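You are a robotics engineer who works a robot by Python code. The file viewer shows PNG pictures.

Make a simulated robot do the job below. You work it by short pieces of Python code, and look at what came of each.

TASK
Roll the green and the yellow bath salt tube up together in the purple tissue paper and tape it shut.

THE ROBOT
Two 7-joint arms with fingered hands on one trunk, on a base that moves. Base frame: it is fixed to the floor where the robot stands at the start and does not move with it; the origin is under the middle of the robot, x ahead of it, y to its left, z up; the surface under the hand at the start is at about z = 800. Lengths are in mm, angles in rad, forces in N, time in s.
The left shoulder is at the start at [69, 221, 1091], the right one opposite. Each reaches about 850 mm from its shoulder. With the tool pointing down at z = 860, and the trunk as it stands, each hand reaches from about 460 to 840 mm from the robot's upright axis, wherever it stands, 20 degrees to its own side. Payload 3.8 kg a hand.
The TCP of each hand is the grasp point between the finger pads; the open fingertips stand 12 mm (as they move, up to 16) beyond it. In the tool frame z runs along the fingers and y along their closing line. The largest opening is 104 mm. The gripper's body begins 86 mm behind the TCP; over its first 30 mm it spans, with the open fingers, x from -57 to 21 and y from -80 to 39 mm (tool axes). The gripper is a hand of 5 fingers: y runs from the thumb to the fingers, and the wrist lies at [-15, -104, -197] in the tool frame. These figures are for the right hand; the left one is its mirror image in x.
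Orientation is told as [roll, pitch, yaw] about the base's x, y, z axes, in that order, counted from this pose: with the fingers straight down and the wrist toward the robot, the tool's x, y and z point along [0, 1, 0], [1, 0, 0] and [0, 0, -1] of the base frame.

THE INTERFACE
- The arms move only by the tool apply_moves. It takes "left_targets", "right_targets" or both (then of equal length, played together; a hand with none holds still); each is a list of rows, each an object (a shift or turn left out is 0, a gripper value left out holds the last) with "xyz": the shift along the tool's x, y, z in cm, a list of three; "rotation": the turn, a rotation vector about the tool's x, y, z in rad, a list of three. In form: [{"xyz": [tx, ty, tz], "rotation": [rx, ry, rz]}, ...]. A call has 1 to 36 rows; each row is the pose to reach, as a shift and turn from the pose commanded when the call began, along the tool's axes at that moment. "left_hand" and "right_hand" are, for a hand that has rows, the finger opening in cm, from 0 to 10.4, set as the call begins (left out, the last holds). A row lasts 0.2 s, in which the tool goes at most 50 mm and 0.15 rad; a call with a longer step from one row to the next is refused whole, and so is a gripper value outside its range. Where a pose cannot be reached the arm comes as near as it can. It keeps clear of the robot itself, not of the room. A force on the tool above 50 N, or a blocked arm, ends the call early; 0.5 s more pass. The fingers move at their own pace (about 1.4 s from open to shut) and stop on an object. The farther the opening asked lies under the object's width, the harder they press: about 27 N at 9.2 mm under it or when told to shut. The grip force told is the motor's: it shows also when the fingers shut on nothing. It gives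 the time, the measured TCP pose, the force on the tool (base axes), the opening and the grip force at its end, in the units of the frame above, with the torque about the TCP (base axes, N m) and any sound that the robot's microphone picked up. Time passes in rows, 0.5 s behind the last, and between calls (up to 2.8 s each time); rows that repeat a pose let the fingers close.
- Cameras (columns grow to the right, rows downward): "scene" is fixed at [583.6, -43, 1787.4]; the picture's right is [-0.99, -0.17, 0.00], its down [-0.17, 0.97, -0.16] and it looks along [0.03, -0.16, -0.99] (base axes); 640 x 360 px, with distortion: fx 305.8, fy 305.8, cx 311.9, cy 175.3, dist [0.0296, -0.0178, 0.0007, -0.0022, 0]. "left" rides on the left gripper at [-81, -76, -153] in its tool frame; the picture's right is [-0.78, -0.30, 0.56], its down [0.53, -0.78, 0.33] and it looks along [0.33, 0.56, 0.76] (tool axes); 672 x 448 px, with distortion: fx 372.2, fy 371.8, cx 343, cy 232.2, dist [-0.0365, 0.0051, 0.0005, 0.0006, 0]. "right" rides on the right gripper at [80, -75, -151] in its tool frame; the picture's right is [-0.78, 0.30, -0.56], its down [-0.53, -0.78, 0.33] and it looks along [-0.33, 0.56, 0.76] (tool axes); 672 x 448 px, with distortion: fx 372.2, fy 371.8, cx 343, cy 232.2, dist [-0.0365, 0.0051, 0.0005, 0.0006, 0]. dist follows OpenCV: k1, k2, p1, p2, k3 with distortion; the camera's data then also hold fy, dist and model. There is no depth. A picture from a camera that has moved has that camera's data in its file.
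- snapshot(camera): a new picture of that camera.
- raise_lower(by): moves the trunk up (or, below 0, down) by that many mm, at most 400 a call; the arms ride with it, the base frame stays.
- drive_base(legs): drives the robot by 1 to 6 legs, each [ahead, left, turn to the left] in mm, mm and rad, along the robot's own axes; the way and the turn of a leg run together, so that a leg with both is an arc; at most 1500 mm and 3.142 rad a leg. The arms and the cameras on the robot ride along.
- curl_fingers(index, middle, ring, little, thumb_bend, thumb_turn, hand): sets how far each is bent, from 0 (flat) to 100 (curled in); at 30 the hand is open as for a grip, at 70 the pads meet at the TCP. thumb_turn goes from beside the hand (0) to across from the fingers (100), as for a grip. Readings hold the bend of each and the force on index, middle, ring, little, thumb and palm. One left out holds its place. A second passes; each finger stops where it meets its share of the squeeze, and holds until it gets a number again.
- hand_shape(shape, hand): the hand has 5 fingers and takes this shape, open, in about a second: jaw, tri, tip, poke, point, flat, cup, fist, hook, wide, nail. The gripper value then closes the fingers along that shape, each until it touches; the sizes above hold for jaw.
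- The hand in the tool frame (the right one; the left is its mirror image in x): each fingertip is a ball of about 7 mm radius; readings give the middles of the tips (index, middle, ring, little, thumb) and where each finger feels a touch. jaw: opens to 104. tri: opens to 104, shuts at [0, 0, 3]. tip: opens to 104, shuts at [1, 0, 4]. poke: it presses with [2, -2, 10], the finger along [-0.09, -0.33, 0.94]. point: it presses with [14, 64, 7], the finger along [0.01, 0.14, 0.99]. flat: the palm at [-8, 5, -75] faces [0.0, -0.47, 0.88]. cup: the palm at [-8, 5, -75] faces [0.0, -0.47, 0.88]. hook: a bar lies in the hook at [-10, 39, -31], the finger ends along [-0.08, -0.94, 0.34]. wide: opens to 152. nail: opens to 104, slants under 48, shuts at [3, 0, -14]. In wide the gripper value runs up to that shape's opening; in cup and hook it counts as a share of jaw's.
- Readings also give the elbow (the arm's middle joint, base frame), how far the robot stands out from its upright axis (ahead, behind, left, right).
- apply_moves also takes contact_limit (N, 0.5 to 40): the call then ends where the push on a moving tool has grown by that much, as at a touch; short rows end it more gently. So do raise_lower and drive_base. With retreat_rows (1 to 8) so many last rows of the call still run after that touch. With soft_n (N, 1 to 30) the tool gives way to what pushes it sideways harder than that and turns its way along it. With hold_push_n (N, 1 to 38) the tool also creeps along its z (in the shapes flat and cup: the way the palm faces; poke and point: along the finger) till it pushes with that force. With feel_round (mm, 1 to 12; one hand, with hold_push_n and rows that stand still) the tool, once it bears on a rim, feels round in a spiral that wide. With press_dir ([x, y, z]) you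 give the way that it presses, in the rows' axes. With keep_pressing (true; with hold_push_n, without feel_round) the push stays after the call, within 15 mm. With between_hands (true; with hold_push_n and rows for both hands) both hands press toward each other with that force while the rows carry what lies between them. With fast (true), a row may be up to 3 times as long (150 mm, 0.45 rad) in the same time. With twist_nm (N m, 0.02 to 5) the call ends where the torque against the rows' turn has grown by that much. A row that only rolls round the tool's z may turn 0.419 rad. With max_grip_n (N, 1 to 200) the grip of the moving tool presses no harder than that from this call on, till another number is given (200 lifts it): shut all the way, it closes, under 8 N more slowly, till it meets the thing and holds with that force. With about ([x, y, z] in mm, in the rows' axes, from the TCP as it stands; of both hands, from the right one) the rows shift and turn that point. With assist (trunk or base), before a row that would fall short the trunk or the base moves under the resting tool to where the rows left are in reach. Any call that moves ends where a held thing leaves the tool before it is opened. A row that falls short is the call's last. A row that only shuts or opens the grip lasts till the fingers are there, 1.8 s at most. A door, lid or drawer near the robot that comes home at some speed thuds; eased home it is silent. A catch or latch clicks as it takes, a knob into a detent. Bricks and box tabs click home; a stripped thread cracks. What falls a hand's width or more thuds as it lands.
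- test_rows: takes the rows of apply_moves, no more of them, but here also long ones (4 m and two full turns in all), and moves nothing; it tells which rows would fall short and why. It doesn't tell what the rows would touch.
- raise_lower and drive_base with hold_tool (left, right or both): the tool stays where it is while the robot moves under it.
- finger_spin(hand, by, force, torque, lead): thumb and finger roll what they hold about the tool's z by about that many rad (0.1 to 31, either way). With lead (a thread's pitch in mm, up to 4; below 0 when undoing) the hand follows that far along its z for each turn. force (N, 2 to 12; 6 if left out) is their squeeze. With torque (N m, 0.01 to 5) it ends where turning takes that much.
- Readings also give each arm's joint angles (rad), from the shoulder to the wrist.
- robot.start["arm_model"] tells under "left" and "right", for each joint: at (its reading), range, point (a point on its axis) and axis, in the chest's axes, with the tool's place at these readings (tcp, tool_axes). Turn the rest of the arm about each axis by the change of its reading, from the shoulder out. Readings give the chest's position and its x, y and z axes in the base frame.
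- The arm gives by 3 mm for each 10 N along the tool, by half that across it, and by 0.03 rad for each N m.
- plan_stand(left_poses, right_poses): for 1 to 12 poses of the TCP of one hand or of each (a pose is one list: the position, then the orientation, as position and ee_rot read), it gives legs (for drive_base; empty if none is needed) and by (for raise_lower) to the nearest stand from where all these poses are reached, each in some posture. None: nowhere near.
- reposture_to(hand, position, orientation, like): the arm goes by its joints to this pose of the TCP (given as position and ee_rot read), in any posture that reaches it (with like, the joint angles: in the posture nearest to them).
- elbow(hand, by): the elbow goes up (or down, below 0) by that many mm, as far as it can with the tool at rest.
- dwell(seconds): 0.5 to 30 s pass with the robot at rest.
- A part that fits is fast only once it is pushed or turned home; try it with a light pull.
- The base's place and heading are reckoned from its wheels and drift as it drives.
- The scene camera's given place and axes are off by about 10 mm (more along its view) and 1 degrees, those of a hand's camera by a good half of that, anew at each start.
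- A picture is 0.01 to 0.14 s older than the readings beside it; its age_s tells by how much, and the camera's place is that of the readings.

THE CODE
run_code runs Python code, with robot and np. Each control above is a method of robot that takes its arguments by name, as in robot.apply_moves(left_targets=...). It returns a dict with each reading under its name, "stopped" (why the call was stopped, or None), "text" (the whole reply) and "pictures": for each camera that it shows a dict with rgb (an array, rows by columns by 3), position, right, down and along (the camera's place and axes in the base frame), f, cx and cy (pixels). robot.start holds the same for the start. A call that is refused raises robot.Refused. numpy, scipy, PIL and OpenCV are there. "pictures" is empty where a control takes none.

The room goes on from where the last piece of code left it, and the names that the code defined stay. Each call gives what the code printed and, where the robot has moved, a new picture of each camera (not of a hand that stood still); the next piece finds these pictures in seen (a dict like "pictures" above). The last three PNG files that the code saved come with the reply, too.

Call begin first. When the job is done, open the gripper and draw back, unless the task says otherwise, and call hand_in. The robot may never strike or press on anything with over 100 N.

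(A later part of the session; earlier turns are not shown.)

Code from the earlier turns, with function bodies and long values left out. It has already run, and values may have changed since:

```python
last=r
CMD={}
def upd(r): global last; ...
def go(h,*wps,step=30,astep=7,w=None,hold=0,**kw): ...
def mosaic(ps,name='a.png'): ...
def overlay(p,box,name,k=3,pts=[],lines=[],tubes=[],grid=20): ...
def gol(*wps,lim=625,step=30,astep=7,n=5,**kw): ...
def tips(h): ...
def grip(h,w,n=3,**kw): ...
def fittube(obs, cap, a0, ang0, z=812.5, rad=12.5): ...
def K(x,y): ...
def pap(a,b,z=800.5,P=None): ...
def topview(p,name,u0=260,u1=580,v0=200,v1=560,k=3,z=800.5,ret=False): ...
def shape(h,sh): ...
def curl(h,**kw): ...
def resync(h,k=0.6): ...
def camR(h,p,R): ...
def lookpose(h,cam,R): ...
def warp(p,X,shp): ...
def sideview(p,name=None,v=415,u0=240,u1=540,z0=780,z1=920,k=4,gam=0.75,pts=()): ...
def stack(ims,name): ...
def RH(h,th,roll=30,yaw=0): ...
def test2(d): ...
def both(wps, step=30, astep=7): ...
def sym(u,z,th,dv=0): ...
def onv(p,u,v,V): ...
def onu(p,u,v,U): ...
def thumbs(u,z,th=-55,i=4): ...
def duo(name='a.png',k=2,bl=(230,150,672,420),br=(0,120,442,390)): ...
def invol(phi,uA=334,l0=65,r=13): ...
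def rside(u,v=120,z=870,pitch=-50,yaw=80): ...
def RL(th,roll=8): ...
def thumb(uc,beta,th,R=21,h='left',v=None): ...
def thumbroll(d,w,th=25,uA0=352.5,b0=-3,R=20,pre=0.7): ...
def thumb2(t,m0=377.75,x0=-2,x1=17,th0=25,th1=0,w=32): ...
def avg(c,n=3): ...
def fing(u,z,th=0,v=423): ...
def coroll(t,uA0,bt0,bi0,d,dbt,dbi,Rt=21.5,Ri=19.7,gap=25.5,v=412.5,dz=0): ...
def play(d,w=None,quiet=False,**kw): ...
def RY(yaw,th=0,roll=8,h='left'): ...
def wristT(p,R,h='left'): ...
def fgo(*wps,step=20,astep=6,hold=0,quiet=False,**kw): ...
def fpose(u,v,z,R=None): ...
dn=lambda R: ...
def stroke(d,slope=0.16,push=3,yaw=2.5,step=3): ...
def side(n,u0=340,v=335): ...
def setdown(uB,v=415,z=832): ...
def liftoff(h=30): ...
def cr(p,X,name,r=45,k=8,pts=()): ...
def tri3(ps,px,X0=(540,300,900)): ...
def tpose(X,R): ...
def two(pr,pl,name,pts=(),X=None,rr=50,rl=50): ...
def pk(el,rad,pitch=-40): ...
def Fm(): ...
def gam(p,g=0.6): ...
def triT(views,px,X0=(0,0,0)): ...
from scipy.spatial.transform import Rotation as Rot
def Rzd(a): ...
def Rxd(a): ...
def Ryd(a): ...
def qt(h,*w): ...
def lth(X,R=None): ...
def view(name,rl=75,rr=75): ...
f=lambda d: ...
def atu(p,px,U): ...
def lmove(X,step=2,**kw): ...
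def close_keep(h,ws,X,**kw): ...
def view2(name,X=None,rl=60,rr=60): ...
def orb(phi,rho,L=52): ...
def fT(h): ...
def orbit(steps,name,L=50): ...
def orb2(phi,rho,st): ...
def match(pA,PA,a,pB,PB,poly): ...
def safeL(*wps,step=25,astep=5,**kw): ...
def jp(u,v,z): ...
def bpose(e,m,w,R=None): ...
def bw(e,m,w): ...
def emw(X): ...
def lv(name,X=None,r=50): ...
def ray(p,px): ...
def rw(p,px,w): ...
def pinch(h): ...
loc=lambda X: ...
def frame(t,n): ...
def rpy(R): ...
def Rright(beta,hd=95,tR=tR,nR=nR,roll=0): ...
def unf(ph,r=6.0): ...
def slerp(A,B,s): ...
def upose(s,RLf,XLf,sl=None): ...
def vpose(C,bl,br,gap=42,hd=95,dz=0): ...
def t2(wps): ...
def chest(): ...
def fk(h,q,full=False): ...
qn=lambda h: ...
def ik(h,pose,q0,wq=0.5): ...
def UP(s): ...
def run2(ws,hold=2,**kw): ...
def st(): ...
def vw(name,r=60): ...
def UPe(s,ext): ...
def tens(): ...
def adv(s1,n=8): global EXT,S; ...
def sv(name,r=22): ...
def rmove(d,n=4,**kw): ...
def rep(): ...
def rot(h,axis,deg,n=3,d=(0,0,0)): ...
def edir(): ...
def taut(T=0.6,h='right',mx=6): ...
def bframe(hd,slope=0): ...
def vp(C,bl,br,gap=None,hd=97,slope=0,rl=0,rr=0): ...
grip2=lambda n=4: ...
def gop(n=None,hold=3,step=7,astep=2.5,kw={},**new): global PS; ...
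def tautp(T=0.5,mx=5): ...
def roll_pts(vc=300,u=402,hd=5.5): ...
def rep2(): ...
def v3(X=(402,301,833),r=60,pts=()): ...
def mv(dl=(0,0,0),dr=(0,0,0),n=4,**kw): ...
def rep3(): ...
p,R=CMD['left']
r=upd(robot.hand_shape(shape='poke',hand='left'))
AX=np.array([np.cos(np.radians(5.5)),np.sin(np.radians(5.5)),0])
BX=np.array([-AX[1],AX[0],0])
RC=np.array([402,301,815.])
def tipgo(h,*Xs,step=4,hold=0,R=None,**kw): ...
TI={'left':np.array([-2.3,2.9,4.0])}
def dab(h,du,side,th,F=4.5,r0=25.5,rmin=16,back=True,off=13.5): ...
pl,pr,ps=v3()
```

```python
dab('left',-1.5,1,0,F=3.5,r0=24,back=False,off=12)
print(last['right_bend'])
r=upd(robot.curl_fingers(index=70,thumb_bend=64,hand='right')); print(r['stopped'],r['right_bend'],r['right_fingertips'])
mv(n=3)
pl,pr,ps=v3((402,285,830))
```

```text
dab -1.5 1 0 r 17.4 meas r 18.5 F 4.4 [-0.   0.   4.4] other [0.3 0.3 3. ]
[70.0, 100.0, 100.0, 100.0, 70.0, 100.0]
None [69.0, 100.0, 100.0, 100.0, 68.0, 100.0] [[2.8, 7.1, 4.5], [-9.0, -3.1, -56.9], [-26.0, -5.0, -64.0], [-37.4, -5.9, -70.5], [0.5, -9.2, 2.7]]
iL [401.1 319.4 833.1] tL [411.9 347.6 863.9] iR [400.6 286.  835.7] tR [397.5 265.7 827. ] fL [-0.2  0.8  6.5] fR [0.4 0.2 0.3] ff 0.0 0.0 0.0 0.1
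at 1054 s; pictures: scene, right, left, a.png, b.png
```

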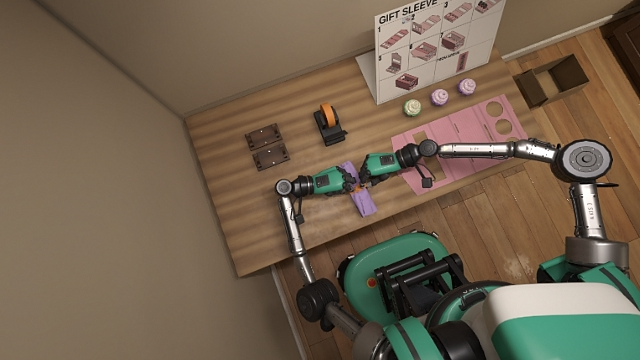

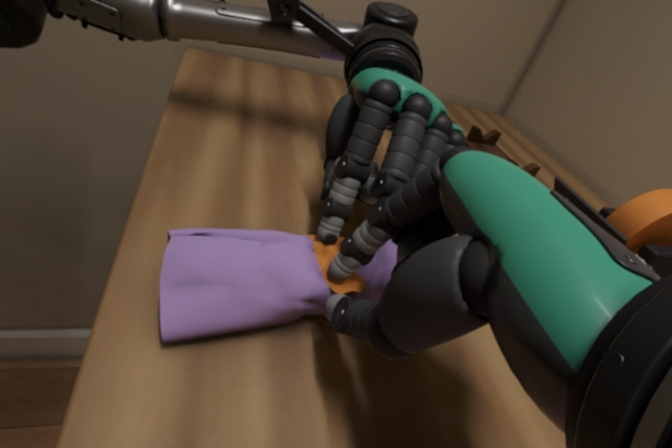

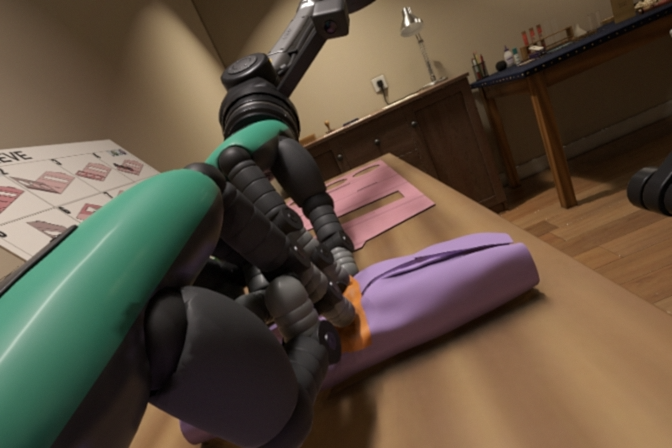

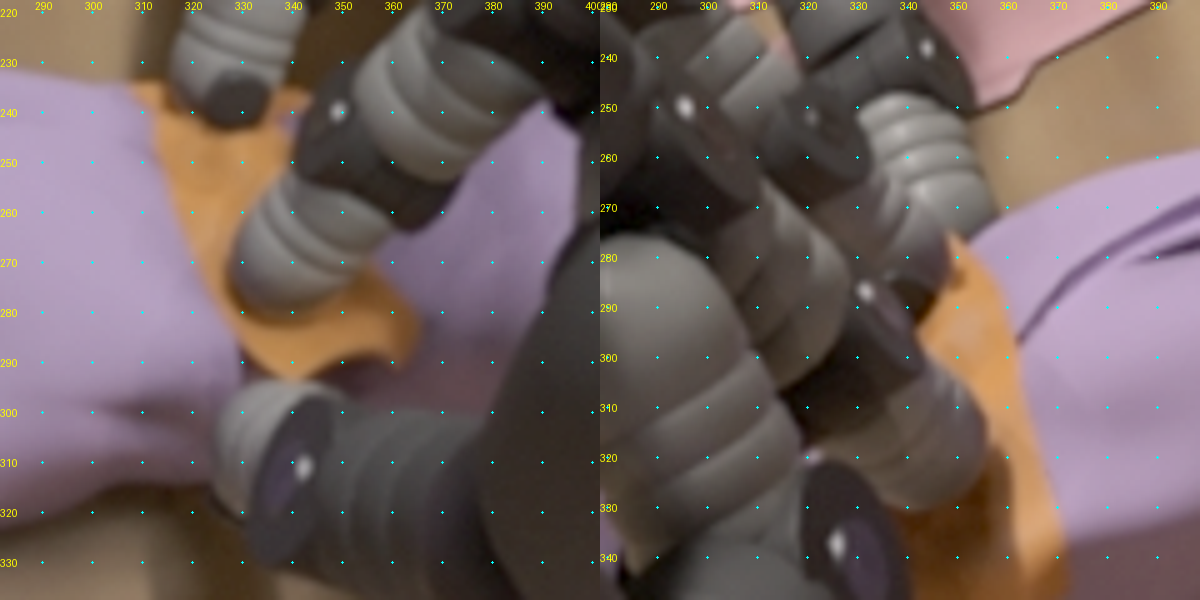

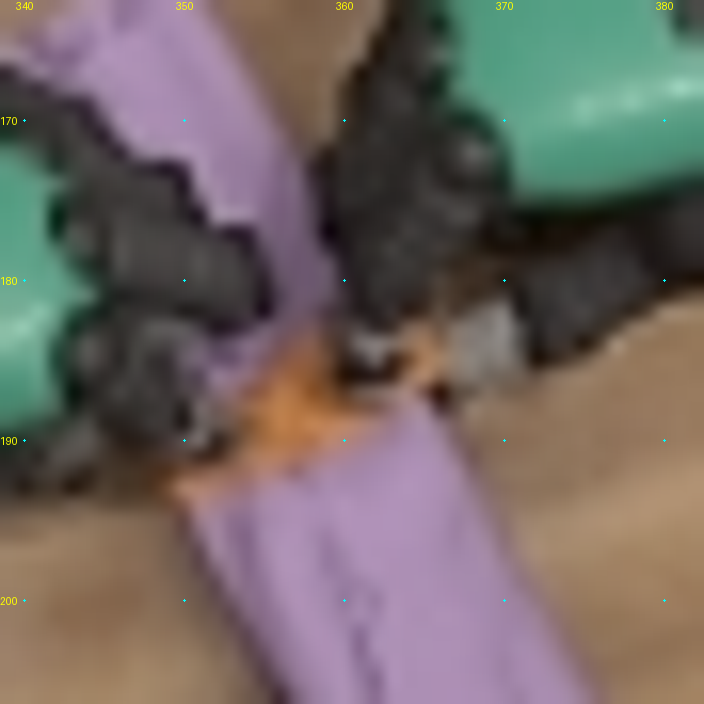

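```python
mv((0,0,1.2),(0,0,0))
r=upd(robot.curl_fingers(thumb_bend=58,hand='right')); mv(n=3)
p,R=CMD['right']
go('right',(p+[0,-3,6],R),step=2,hold=3,quiet=True); rep3()
go('right',(p+[0,-16,36],R),step=4,hold=2,quiet=True); rep3()
pl,pr,ps=v3((402,290,830))
```

```text
iL [400.2 316.6 834. ] tL [410.4 348.8 862.1] iR [400.4 284.4 835.5] tR [398.4 263.9 826.7] fL [-0.1  1.5  2.3] fR [ 0.2 -1.5  0.1] ff 0.1 0.1 0.0 0.2
iL [400.6 317.1 832.5] tL [410.5 348.7 862.3] iR [401.  284.7 836. ] tR [394.9 257.2 822.7] fL [0.8 0.9 3.3] fR [ 0.3 -0.9  0.1] ff 0.0 0.0 0.1 0.0
iL [400.6 316.9 832.6] tL [410.5 348.4 862.3] iR [400.9 283.4 841.6] tR [393.6 255.  828.3] fL [0.4 0.1 3.7] fR [-0.2 -0.2  0.3] ff 0.1 0.0 0.1 0.1
iL [400.6 316.9 832.6] tL [410.5 348.4 862.3] iR [400.4 270.7 870.9] tR [393.1 242.3 857.6] fL [0.3 0.8 3.7] fR [ 0.2 -0.1  0.1] ff 0.0 0.0 0.0 0.0
at 1061 s; pictures: scene, right, a.png, b.png
```

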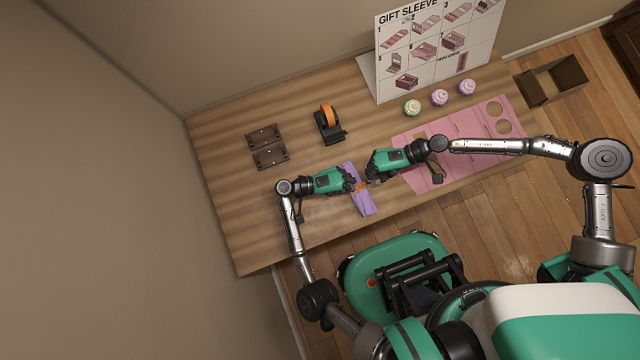

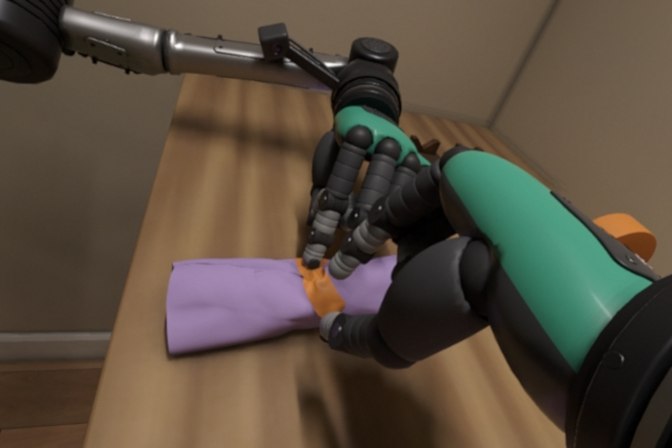

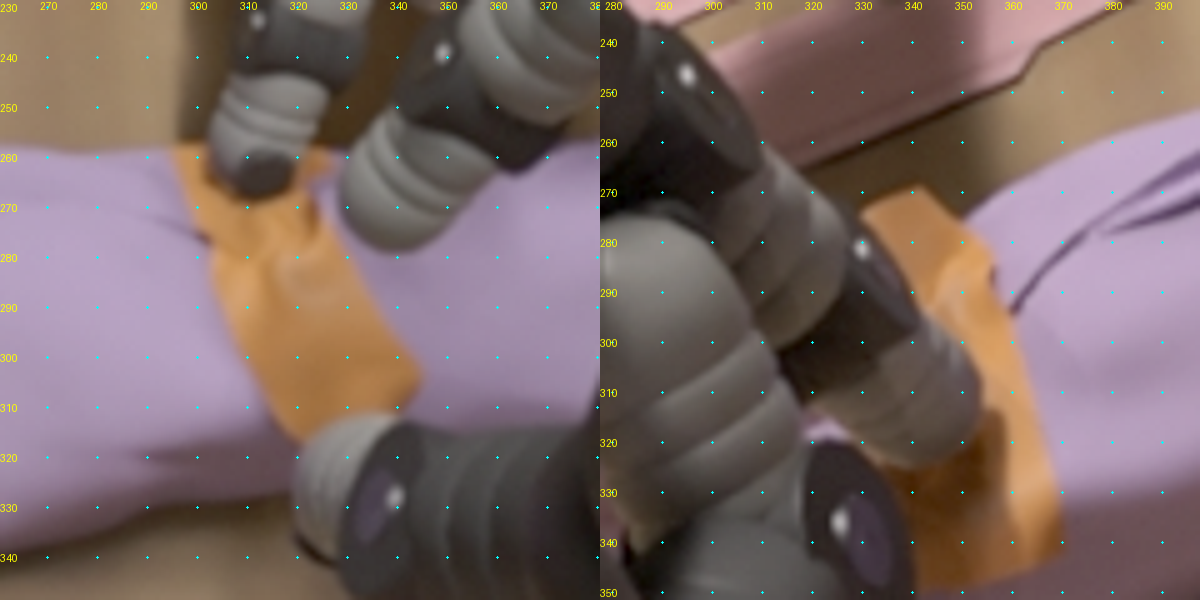

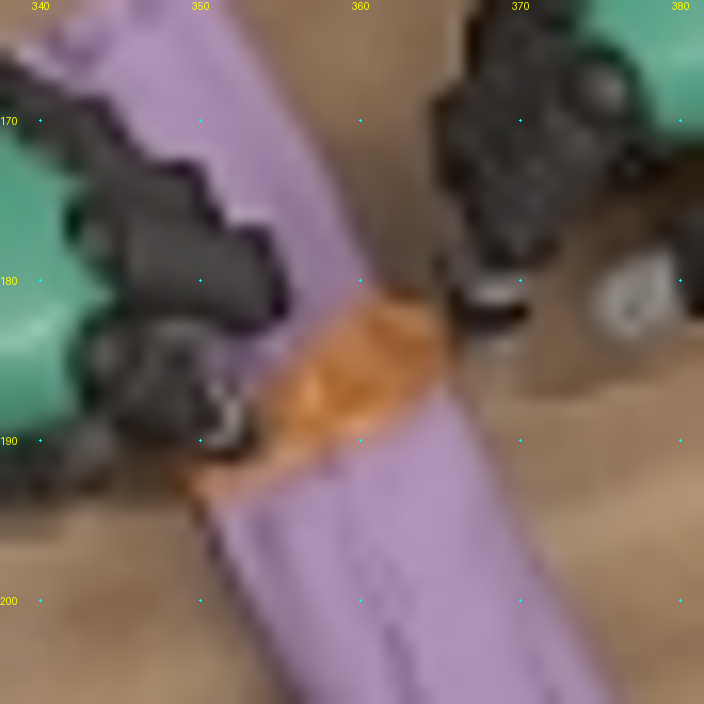

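```python
pr=avg('right',3); ps=avg('scene',4)
topview(gam(pr,0.7),'a.png',370,435,260,340,9,832); topview(gam(ps,0.9),'b.png',300,505,250,350,5,825)
shape('right','poke'); mv(n=3); print(tips('right'))
TI['right']=np.array(last['right_fingertips'][0])
```

```text
right poke [67.0, 90.0, 94.0, 93.0, 100.0, 95.0] [[1.9, 5.7, 5.1], [-9.0, -2.9, -42.7], [-24.5, -6.9, -53.2], [-37.4, -8.4, -57.3], [10.4, -0.7, -39.2]]
iL [401.7 316.9 832.2] tL [411.4 349.4 862. ] iR [399.9 263.3 867.7] tR [406.7 241.8 906.2] fL [-0.2  0.2  4.1] fR [-0.3  0.   0.4] ff 0.1 0.2 0.0 0.0
[[399.94 263.29 867.74]
 [420.58 235.28 904.57]
 [434.96 223.65 905.27]
 [446.33 215.37 904.32]
 [406.69 241.8  906.24]]
at 1063 s; pictures: scene, right, a.png, b.png
```

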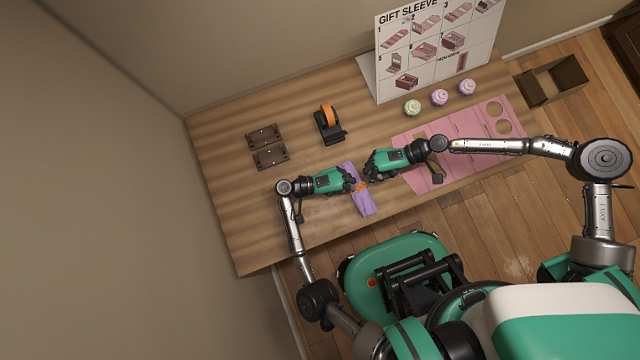

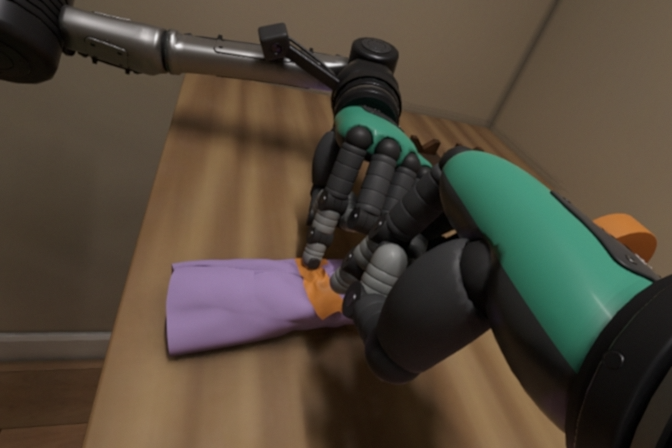

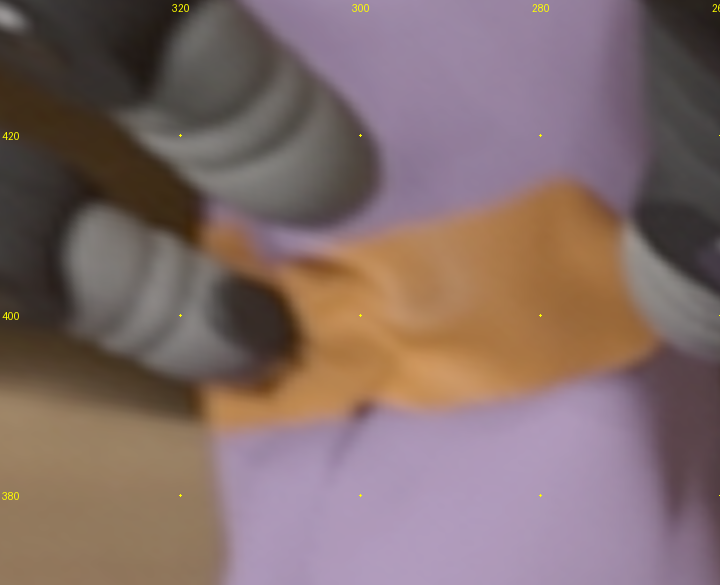

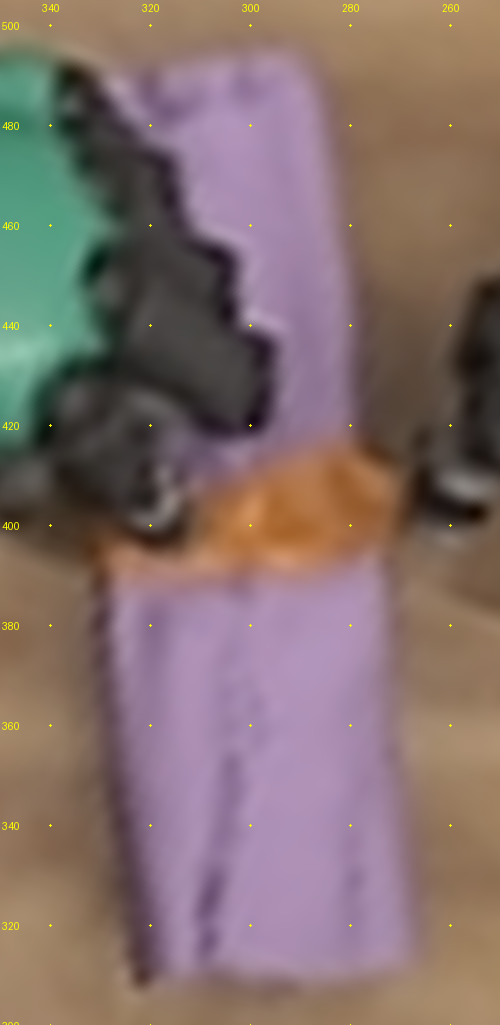

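```python
def tiprot(h,axis,deg,d=(0,0,0)):
    p,R=CMD[h]; X=p+R@TI[h]; ax=np.array(axis,float); ax/=np.linalg.norm(ax); k=int(abs(deg)/3)+1; ws=[]
    for i in range(1,k+1):
        Rn=Rot.from_rotvec(ax*np.radians(deg*i/k)).as_matrix()@R; ws.append((X+np.array(d)*i/k-Rn@TI[h],Rn))
    t=qt(h,*ws[::2]); assert 'every row' in t,t
    play({h:ws+[ws[-1]]*2},quiet=True); print(h,CMD[h][1][:,2],qn(h))
tiprot('right',AX,20)
tipgo('left',tips('left')[0]+[0,1,8],step=3)
dab('left',-1.5,1,28,F=3,r0=24,back=False)
dab('right',-2,-1,0,r0=25)
pl,pr,ps=v3((402,290,830))
```

```text
right [-0.27  0.72 -0.63] [ 1.55  0.62 -1.73  1.55 -0.01  0.57  1.79]
dab -1.5 1 28 r 16.4 meas r 19.9 F 4.2 [-0.3  0.9  4.3] other [ 0.1 -0.2 -0.2]
dab -2 -1 0 r 15.5 meas r 18.6 F 7.4 [2.2 0.2 7.4] other [-0.2  0.2  0.3]
at 1084 s; pictures: scene, right, left, a.png, b.png
```

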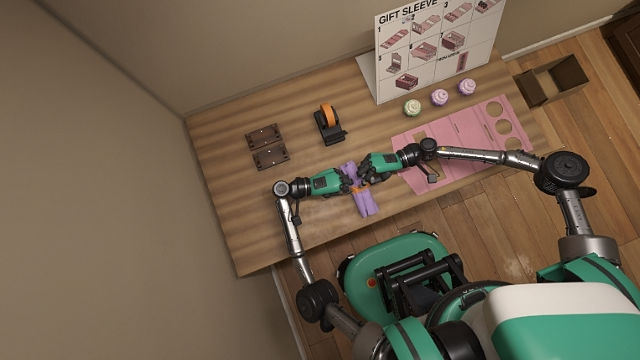

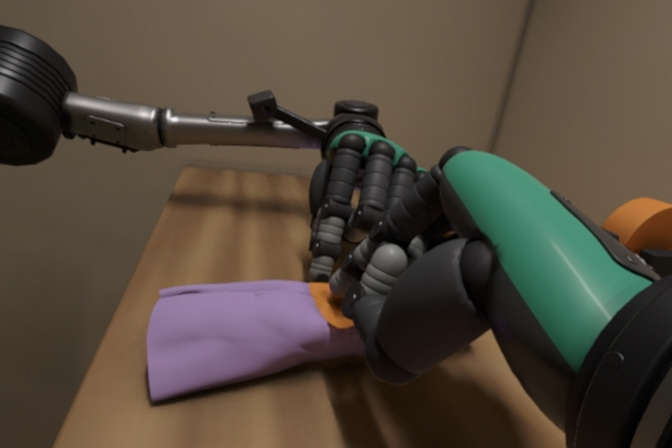

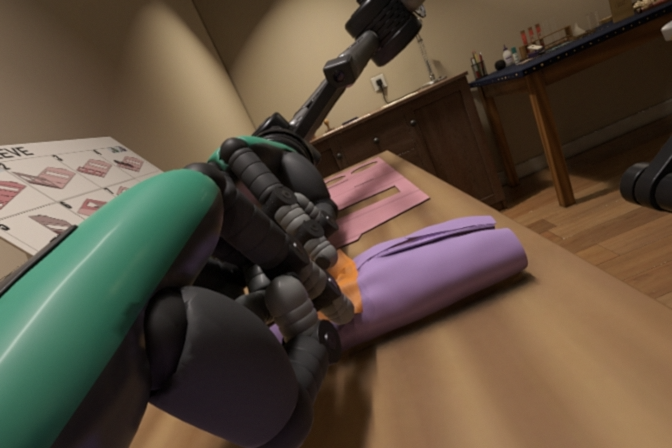

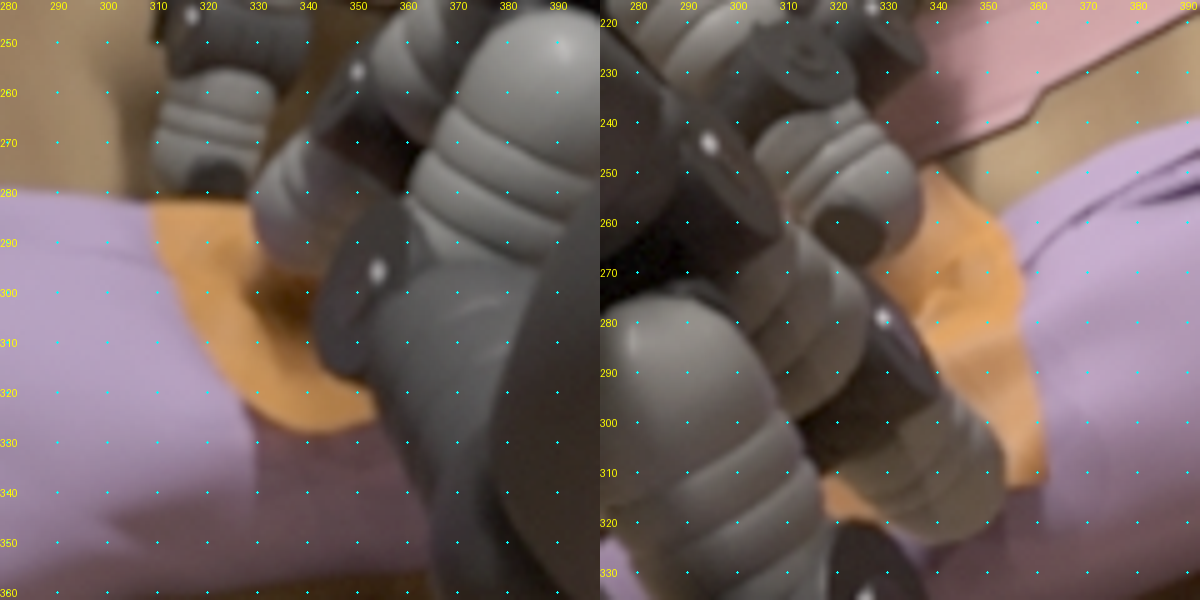

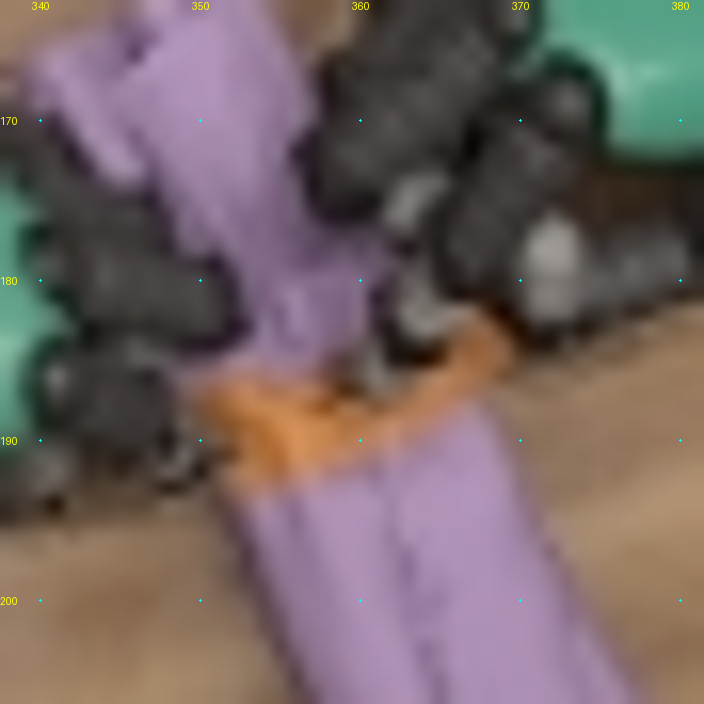

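```python
d=both([{'left':(CMD['left'][0]+[0,6,8],CMD['left'][1]),'right':(CMD['right'][0]+[0,-4,8],CMD['right'][1])},{'left':(CMD['left'][0]+[0,45,45],CMD['left'][1]),'right':(CMD['right'][0]+[0,-65,45],CMD['right'][1])}],step=6)
play({h:v+[v[-1]]*2 for h,v in d.items()},quiet=True)
pl=avg('left',3);pr=avg('right',3);ps=avg('scene',4)
topview(gam(ps,0.9),'a.png',295,510,240,350,5,825)
cr(gam(pr,0.7),(402,295,825),'b.png',r=160,k=3); cr(gam(pl,0.7),(402,295,825),'c.png',r=160,k=3);
```

```text
at 1087 s; pictures: scene, right, left, a.png, b.png, c.png
```

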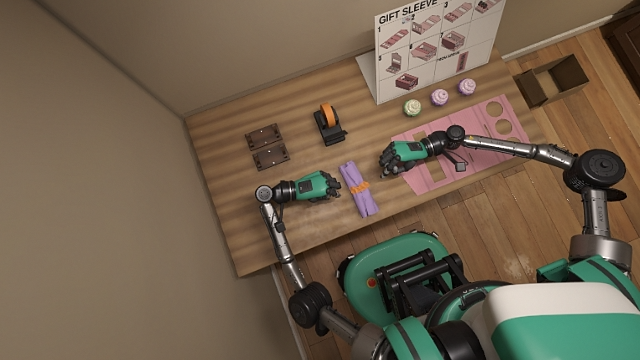

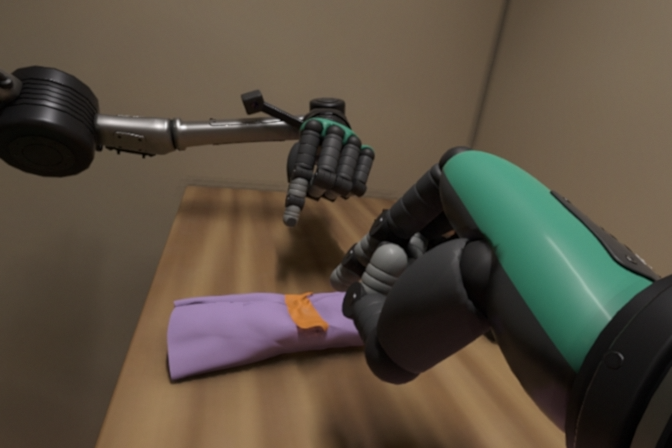

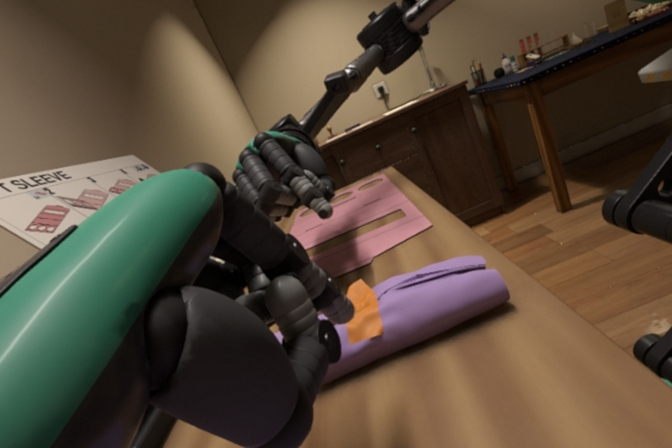

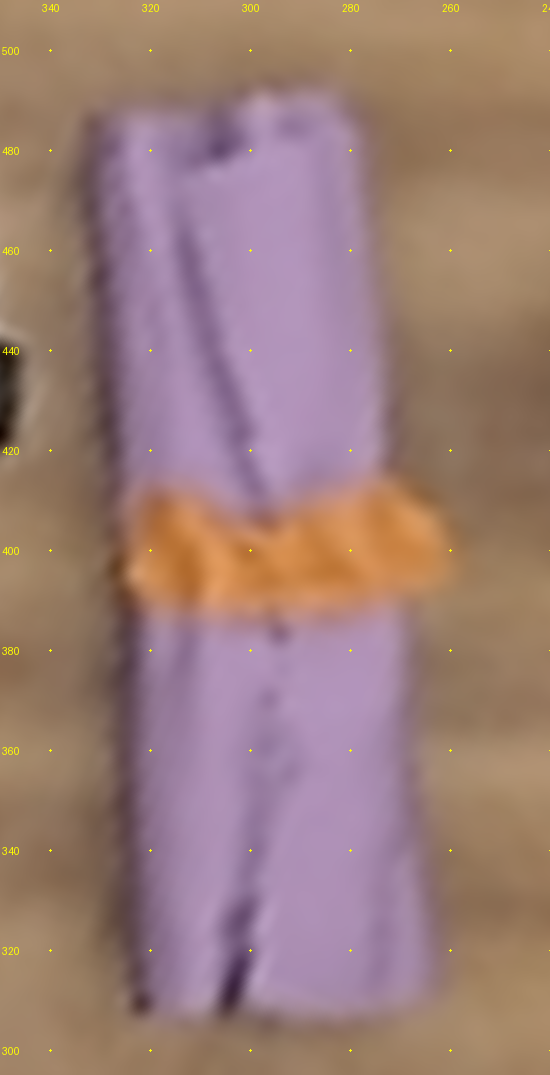

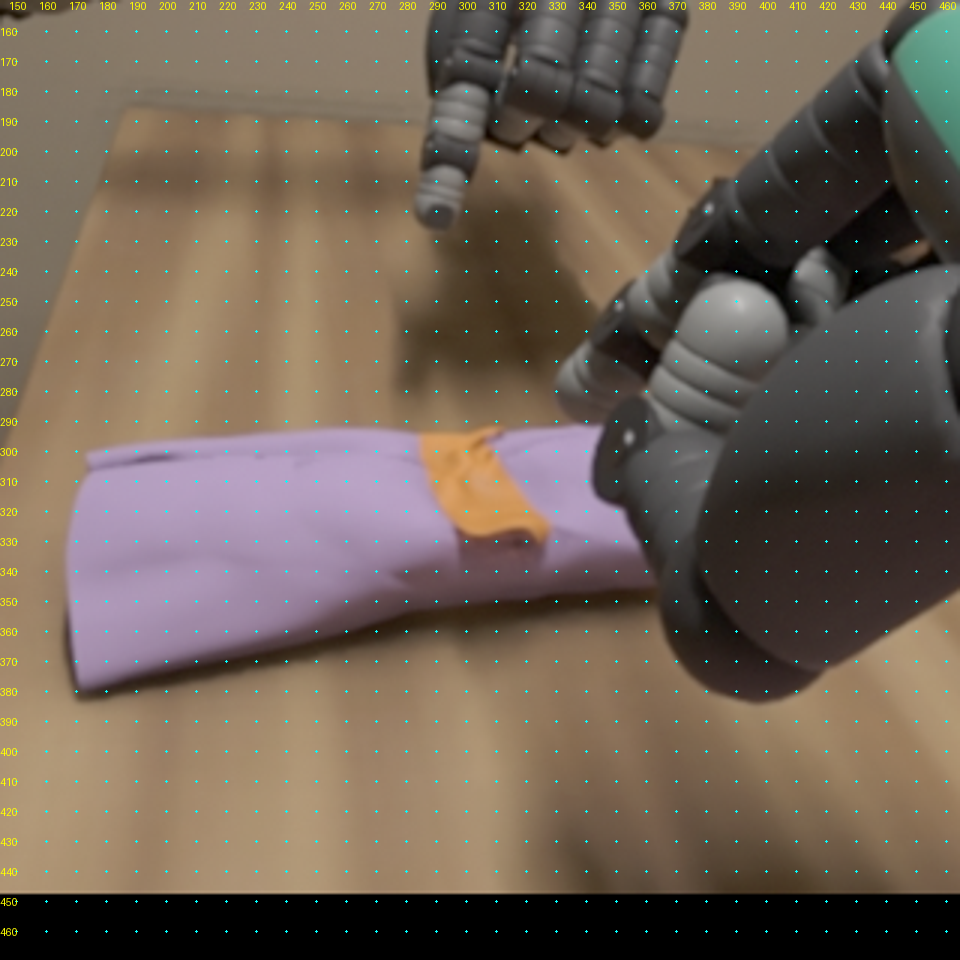

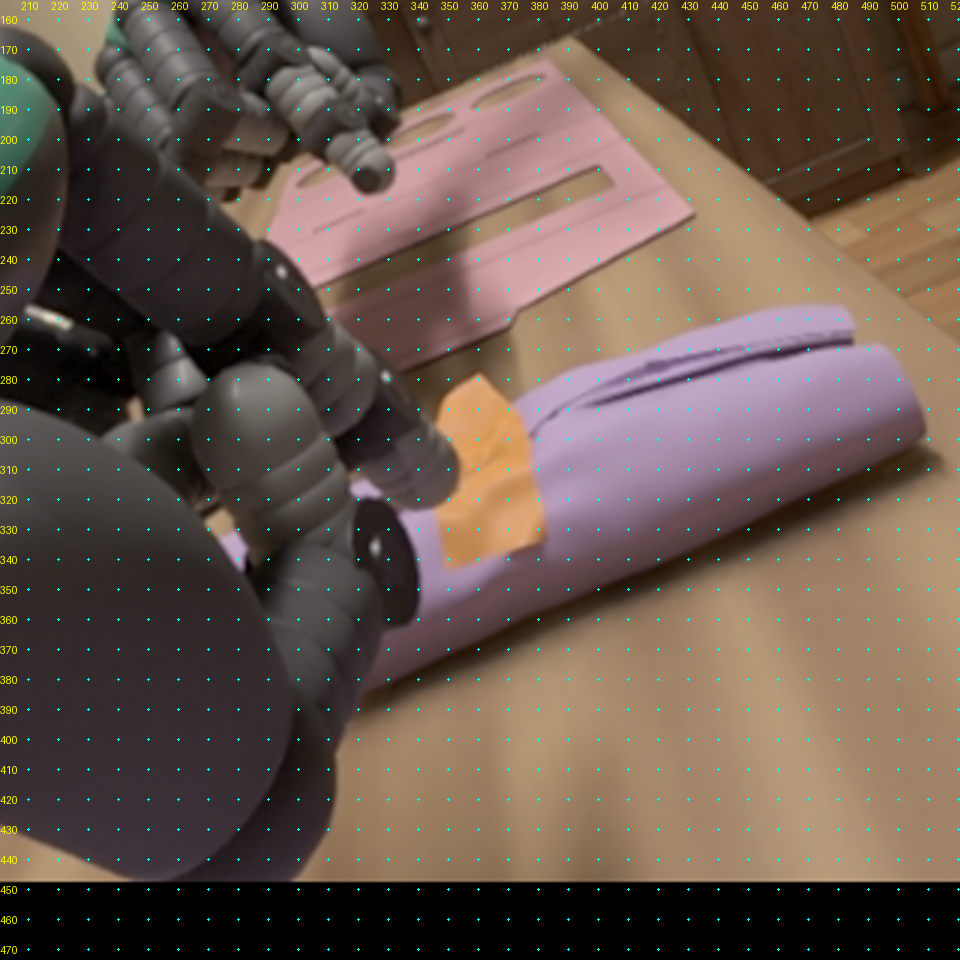

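```python
RC=np.array([402,296,815.])
tipgo('right',RC+[0,-20,40],step=8)
for du in (-3,-9.5,4): dab('right',du,-1,0,F=4,r0=23,off=13,rmin=15.5)
def dab2(dul,dur,th,F=4,r0=25,rmin=15,off=13):
    N={};Cc={};r={}
    for h,sd,du in (('left',1,dul),('right',-1,dur)):
        N[h]=BX*sd*np.sin(np.radians(th))+np.array([0,0,np.cos(np.radians(th))]); Cc[h]=RC+AX*du+BX*sd*off; r[h]=r0
    P=lambda h,rr:(Cc[h]+N[h]*rr-CMD[h][1]@TI[h],CMD[h][1])
    d=both([{h:P(h,r0+5) for h in N},{h:P(h,r0) for h in N}],step=4); play(d,quiet=True)
    for i in range(14):
        for h in N:
            f=fT(h)@N[h] if i else 0
            if f<F-0.5: r[h]=max(rmin,r[h]-min(1.3,max(0.5,(F-f)/2.5)))
        play({h:[P(h,r[h])]*3 for h in N},quiet=True)
        if all(fT(h)@N[h]>F-0.5 or r[h]<=rmin for h in N): break
    play({h:[P(h,r[h])]*4 for h in N},quiet=True)
    print('dab2',dul,dur,th,{h:(round(r[h],1),round((tips(h)[0]-Cc[h])@N[h],1),fT(h)) for h in N})
    play(both([{h:P(h,r0+5) for h in N}],step=3),quiet=True)
tipgo('left',RC+[0,32,40],step=8)
dab2(-2,-2,35)
pl,pr,ps=v3((402,285,830))
```

```text
dab -3 -1 0 r 17.0 meas r 18.8 F 4.6 [ 0.4 -0.   4.6] other [-0.3  0.2 -0.2]
dab -9.5 -1 0 r 17.0 meas r 19.4 F 3.7 [-0.3 -0.2  3.7] other [ 0.5  0.  -0.2]
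dab 4 -1 0 r 16.6 meas r 18.9 F 4.7 [ 0.9 -0.1  4.7] other [-0.1 -0.   0.1]
dab2 -2 -2 35 {'left': (np.float64(16.8), np.float64(19.4), array([-0. ,  6. ,  4.7])), 'right': (np.float64(15.1), np.float64(18.5), array([ 0.1, -5.8,  4.5]))}
at 1127 s; pictures: scene, right, left, a.png, b.png
```

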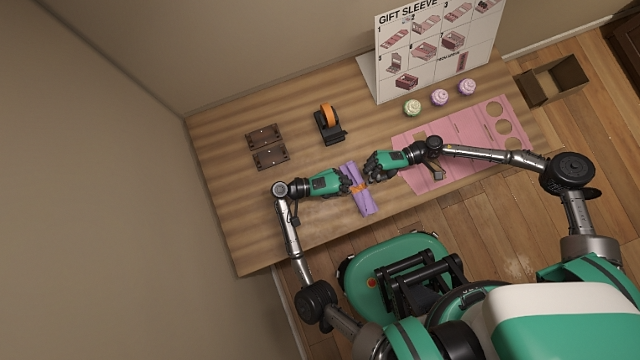

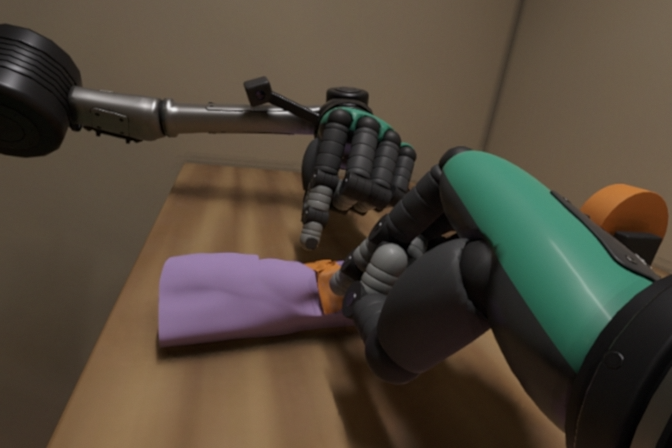

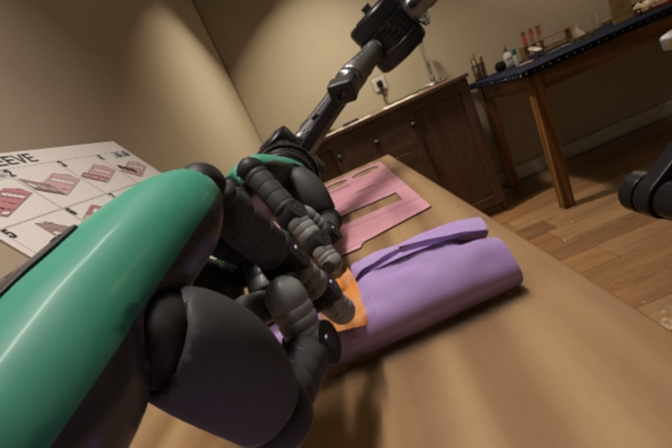

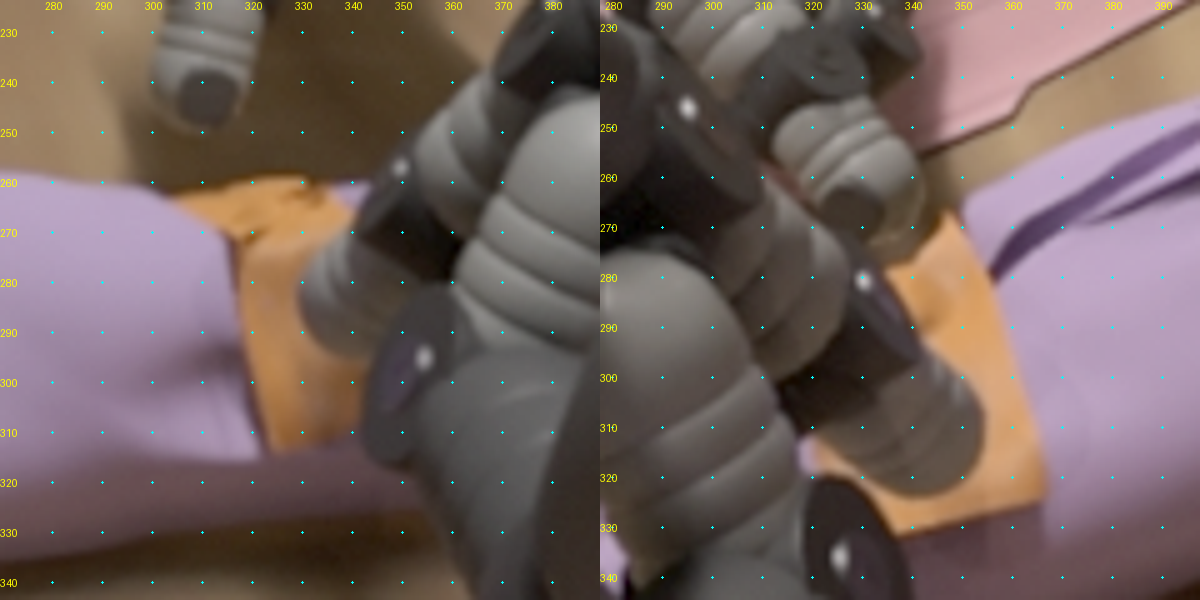

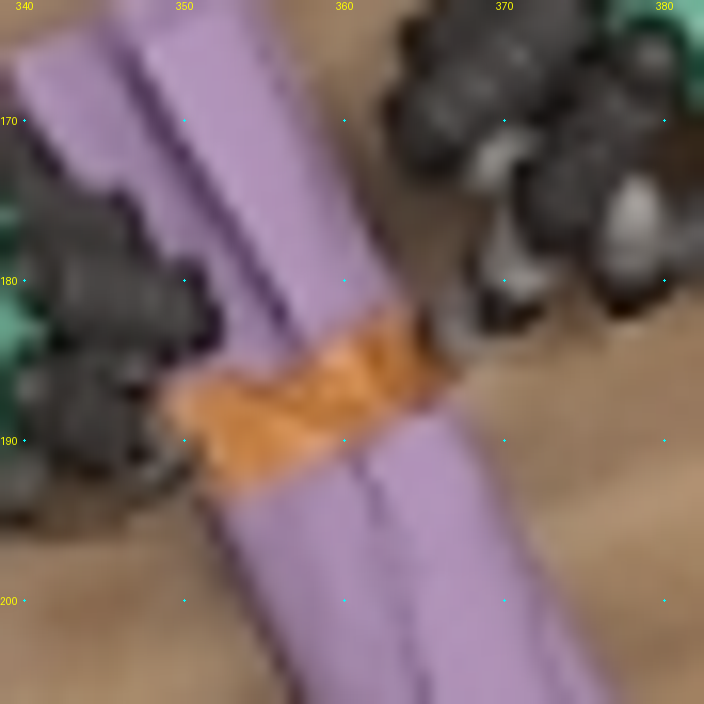

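```python
def away(dl=(0,40,35),dr=(0,-55,35)):
    d=both([{'left':(CMD['left'][0]+dl,CMD['left'][1]),'right':(CMD['right'][0]+dr,CMD['right'][1])}],step=8)
    play({h:v+[v[-1]]*2 for h,v in d.items()},quiet=True)
def insp(X=(402,295,825),r=160):
    pl=avg('left',3);pr=avg('right',3);ps=avg('scene',4)
    topview(gam(ps,0.9),'a.png',295,510,240,350,5,825)
    cr(gam(pr,0.7),X,'b.png',r=r,k=480//r,pts=()); cr(gam(pl,0.7),X,'c.png',r=r,k=480//r); return pl,pr,ps
away((35,45,45),(35,-55,45)); pl,pr,ps=insp()
```

```text
at 1130 s; pictures: scene, right, left, a.png, b.png, c.png
```

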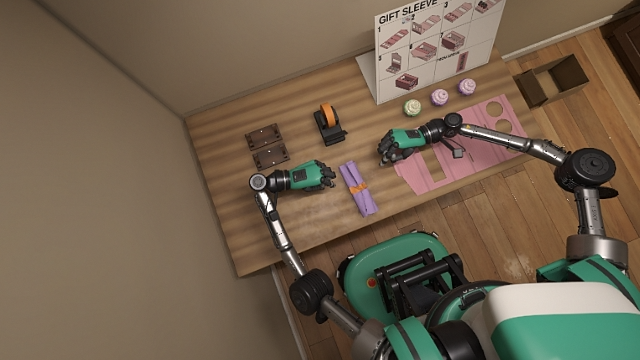

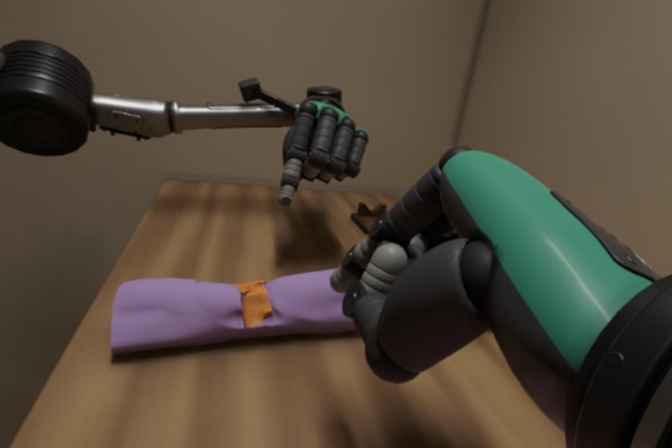

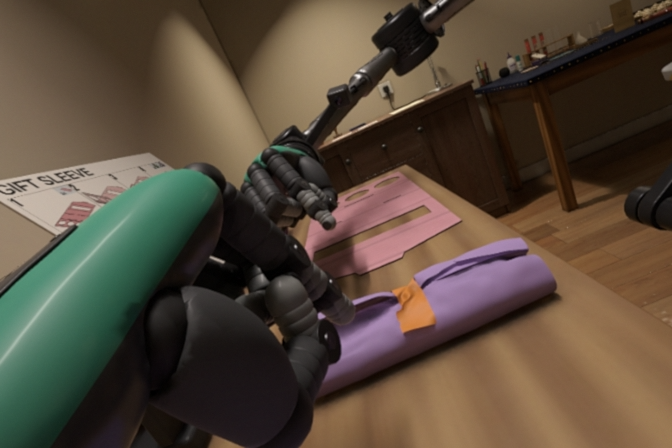

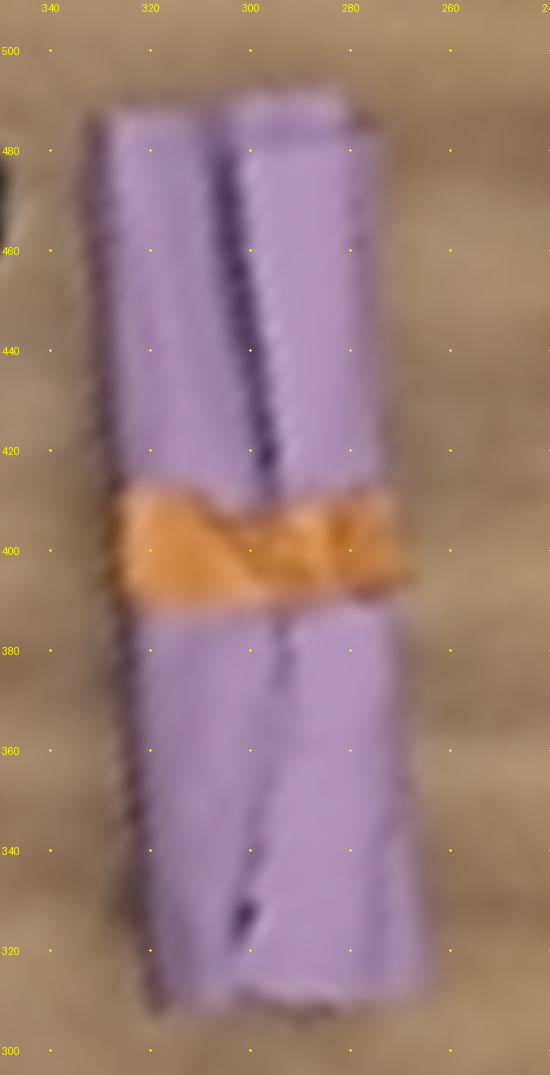

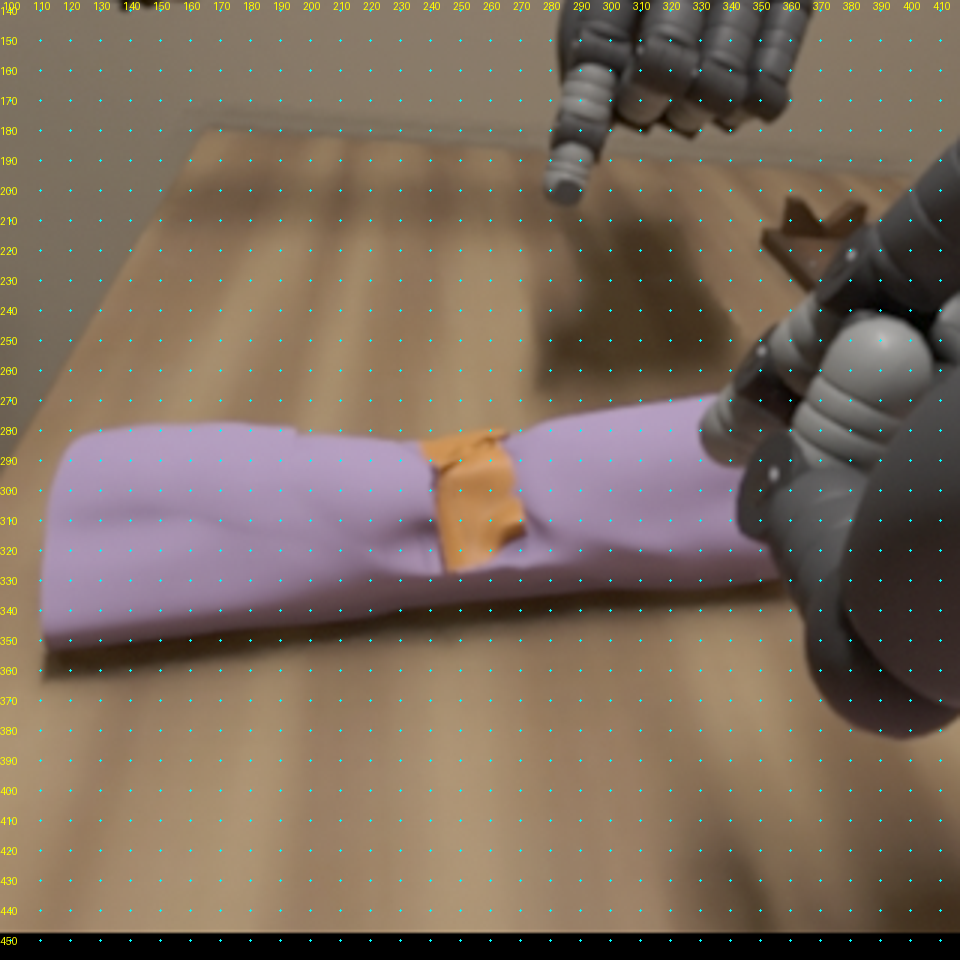

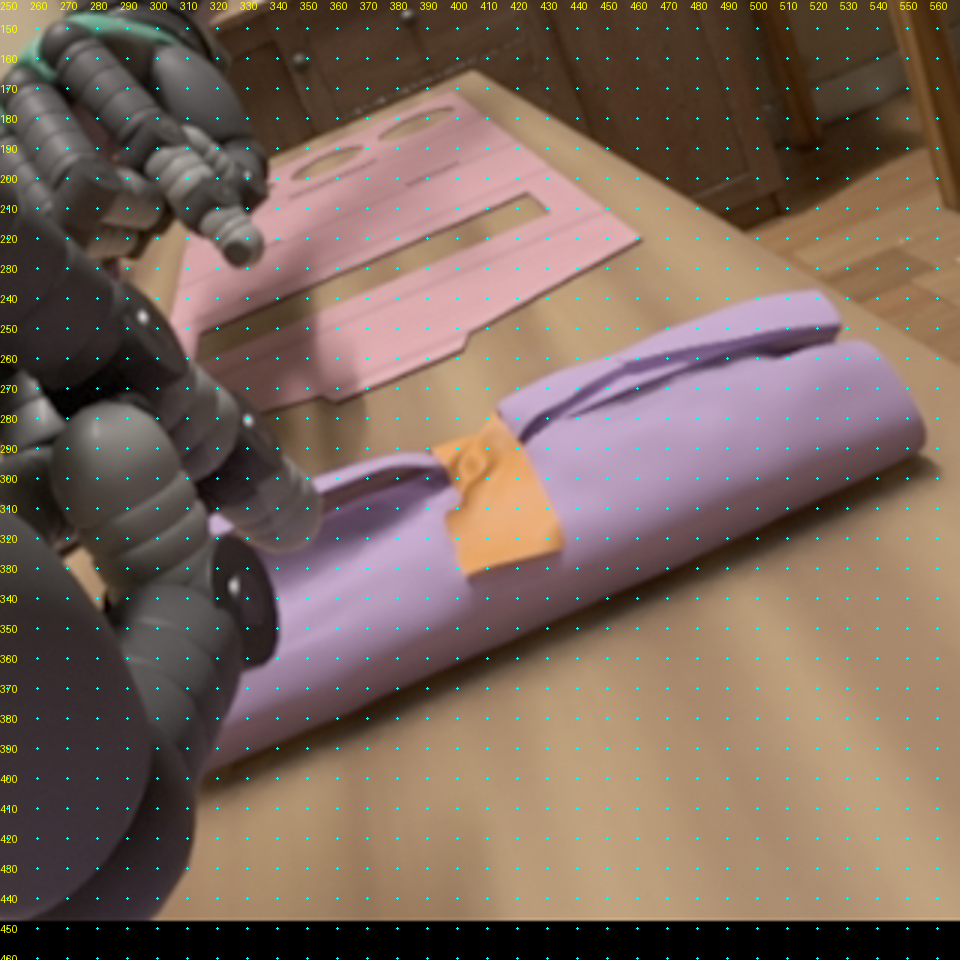

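```python
pl=avg('left',6);pr=avg('right',6)
X=np.array([400,297,828.])
cr(gam(pl,0.8),X,'a.png',r=50,k=10); cr(gam(pr,0.8),X,'b.png',r=50,k=10)
print(pl['position'],pr['position'])
```

```text
[403.18 532.39 963.49] [370.94  43.61 979.63]
at 1130 s; pictures: a.png, b.png
```

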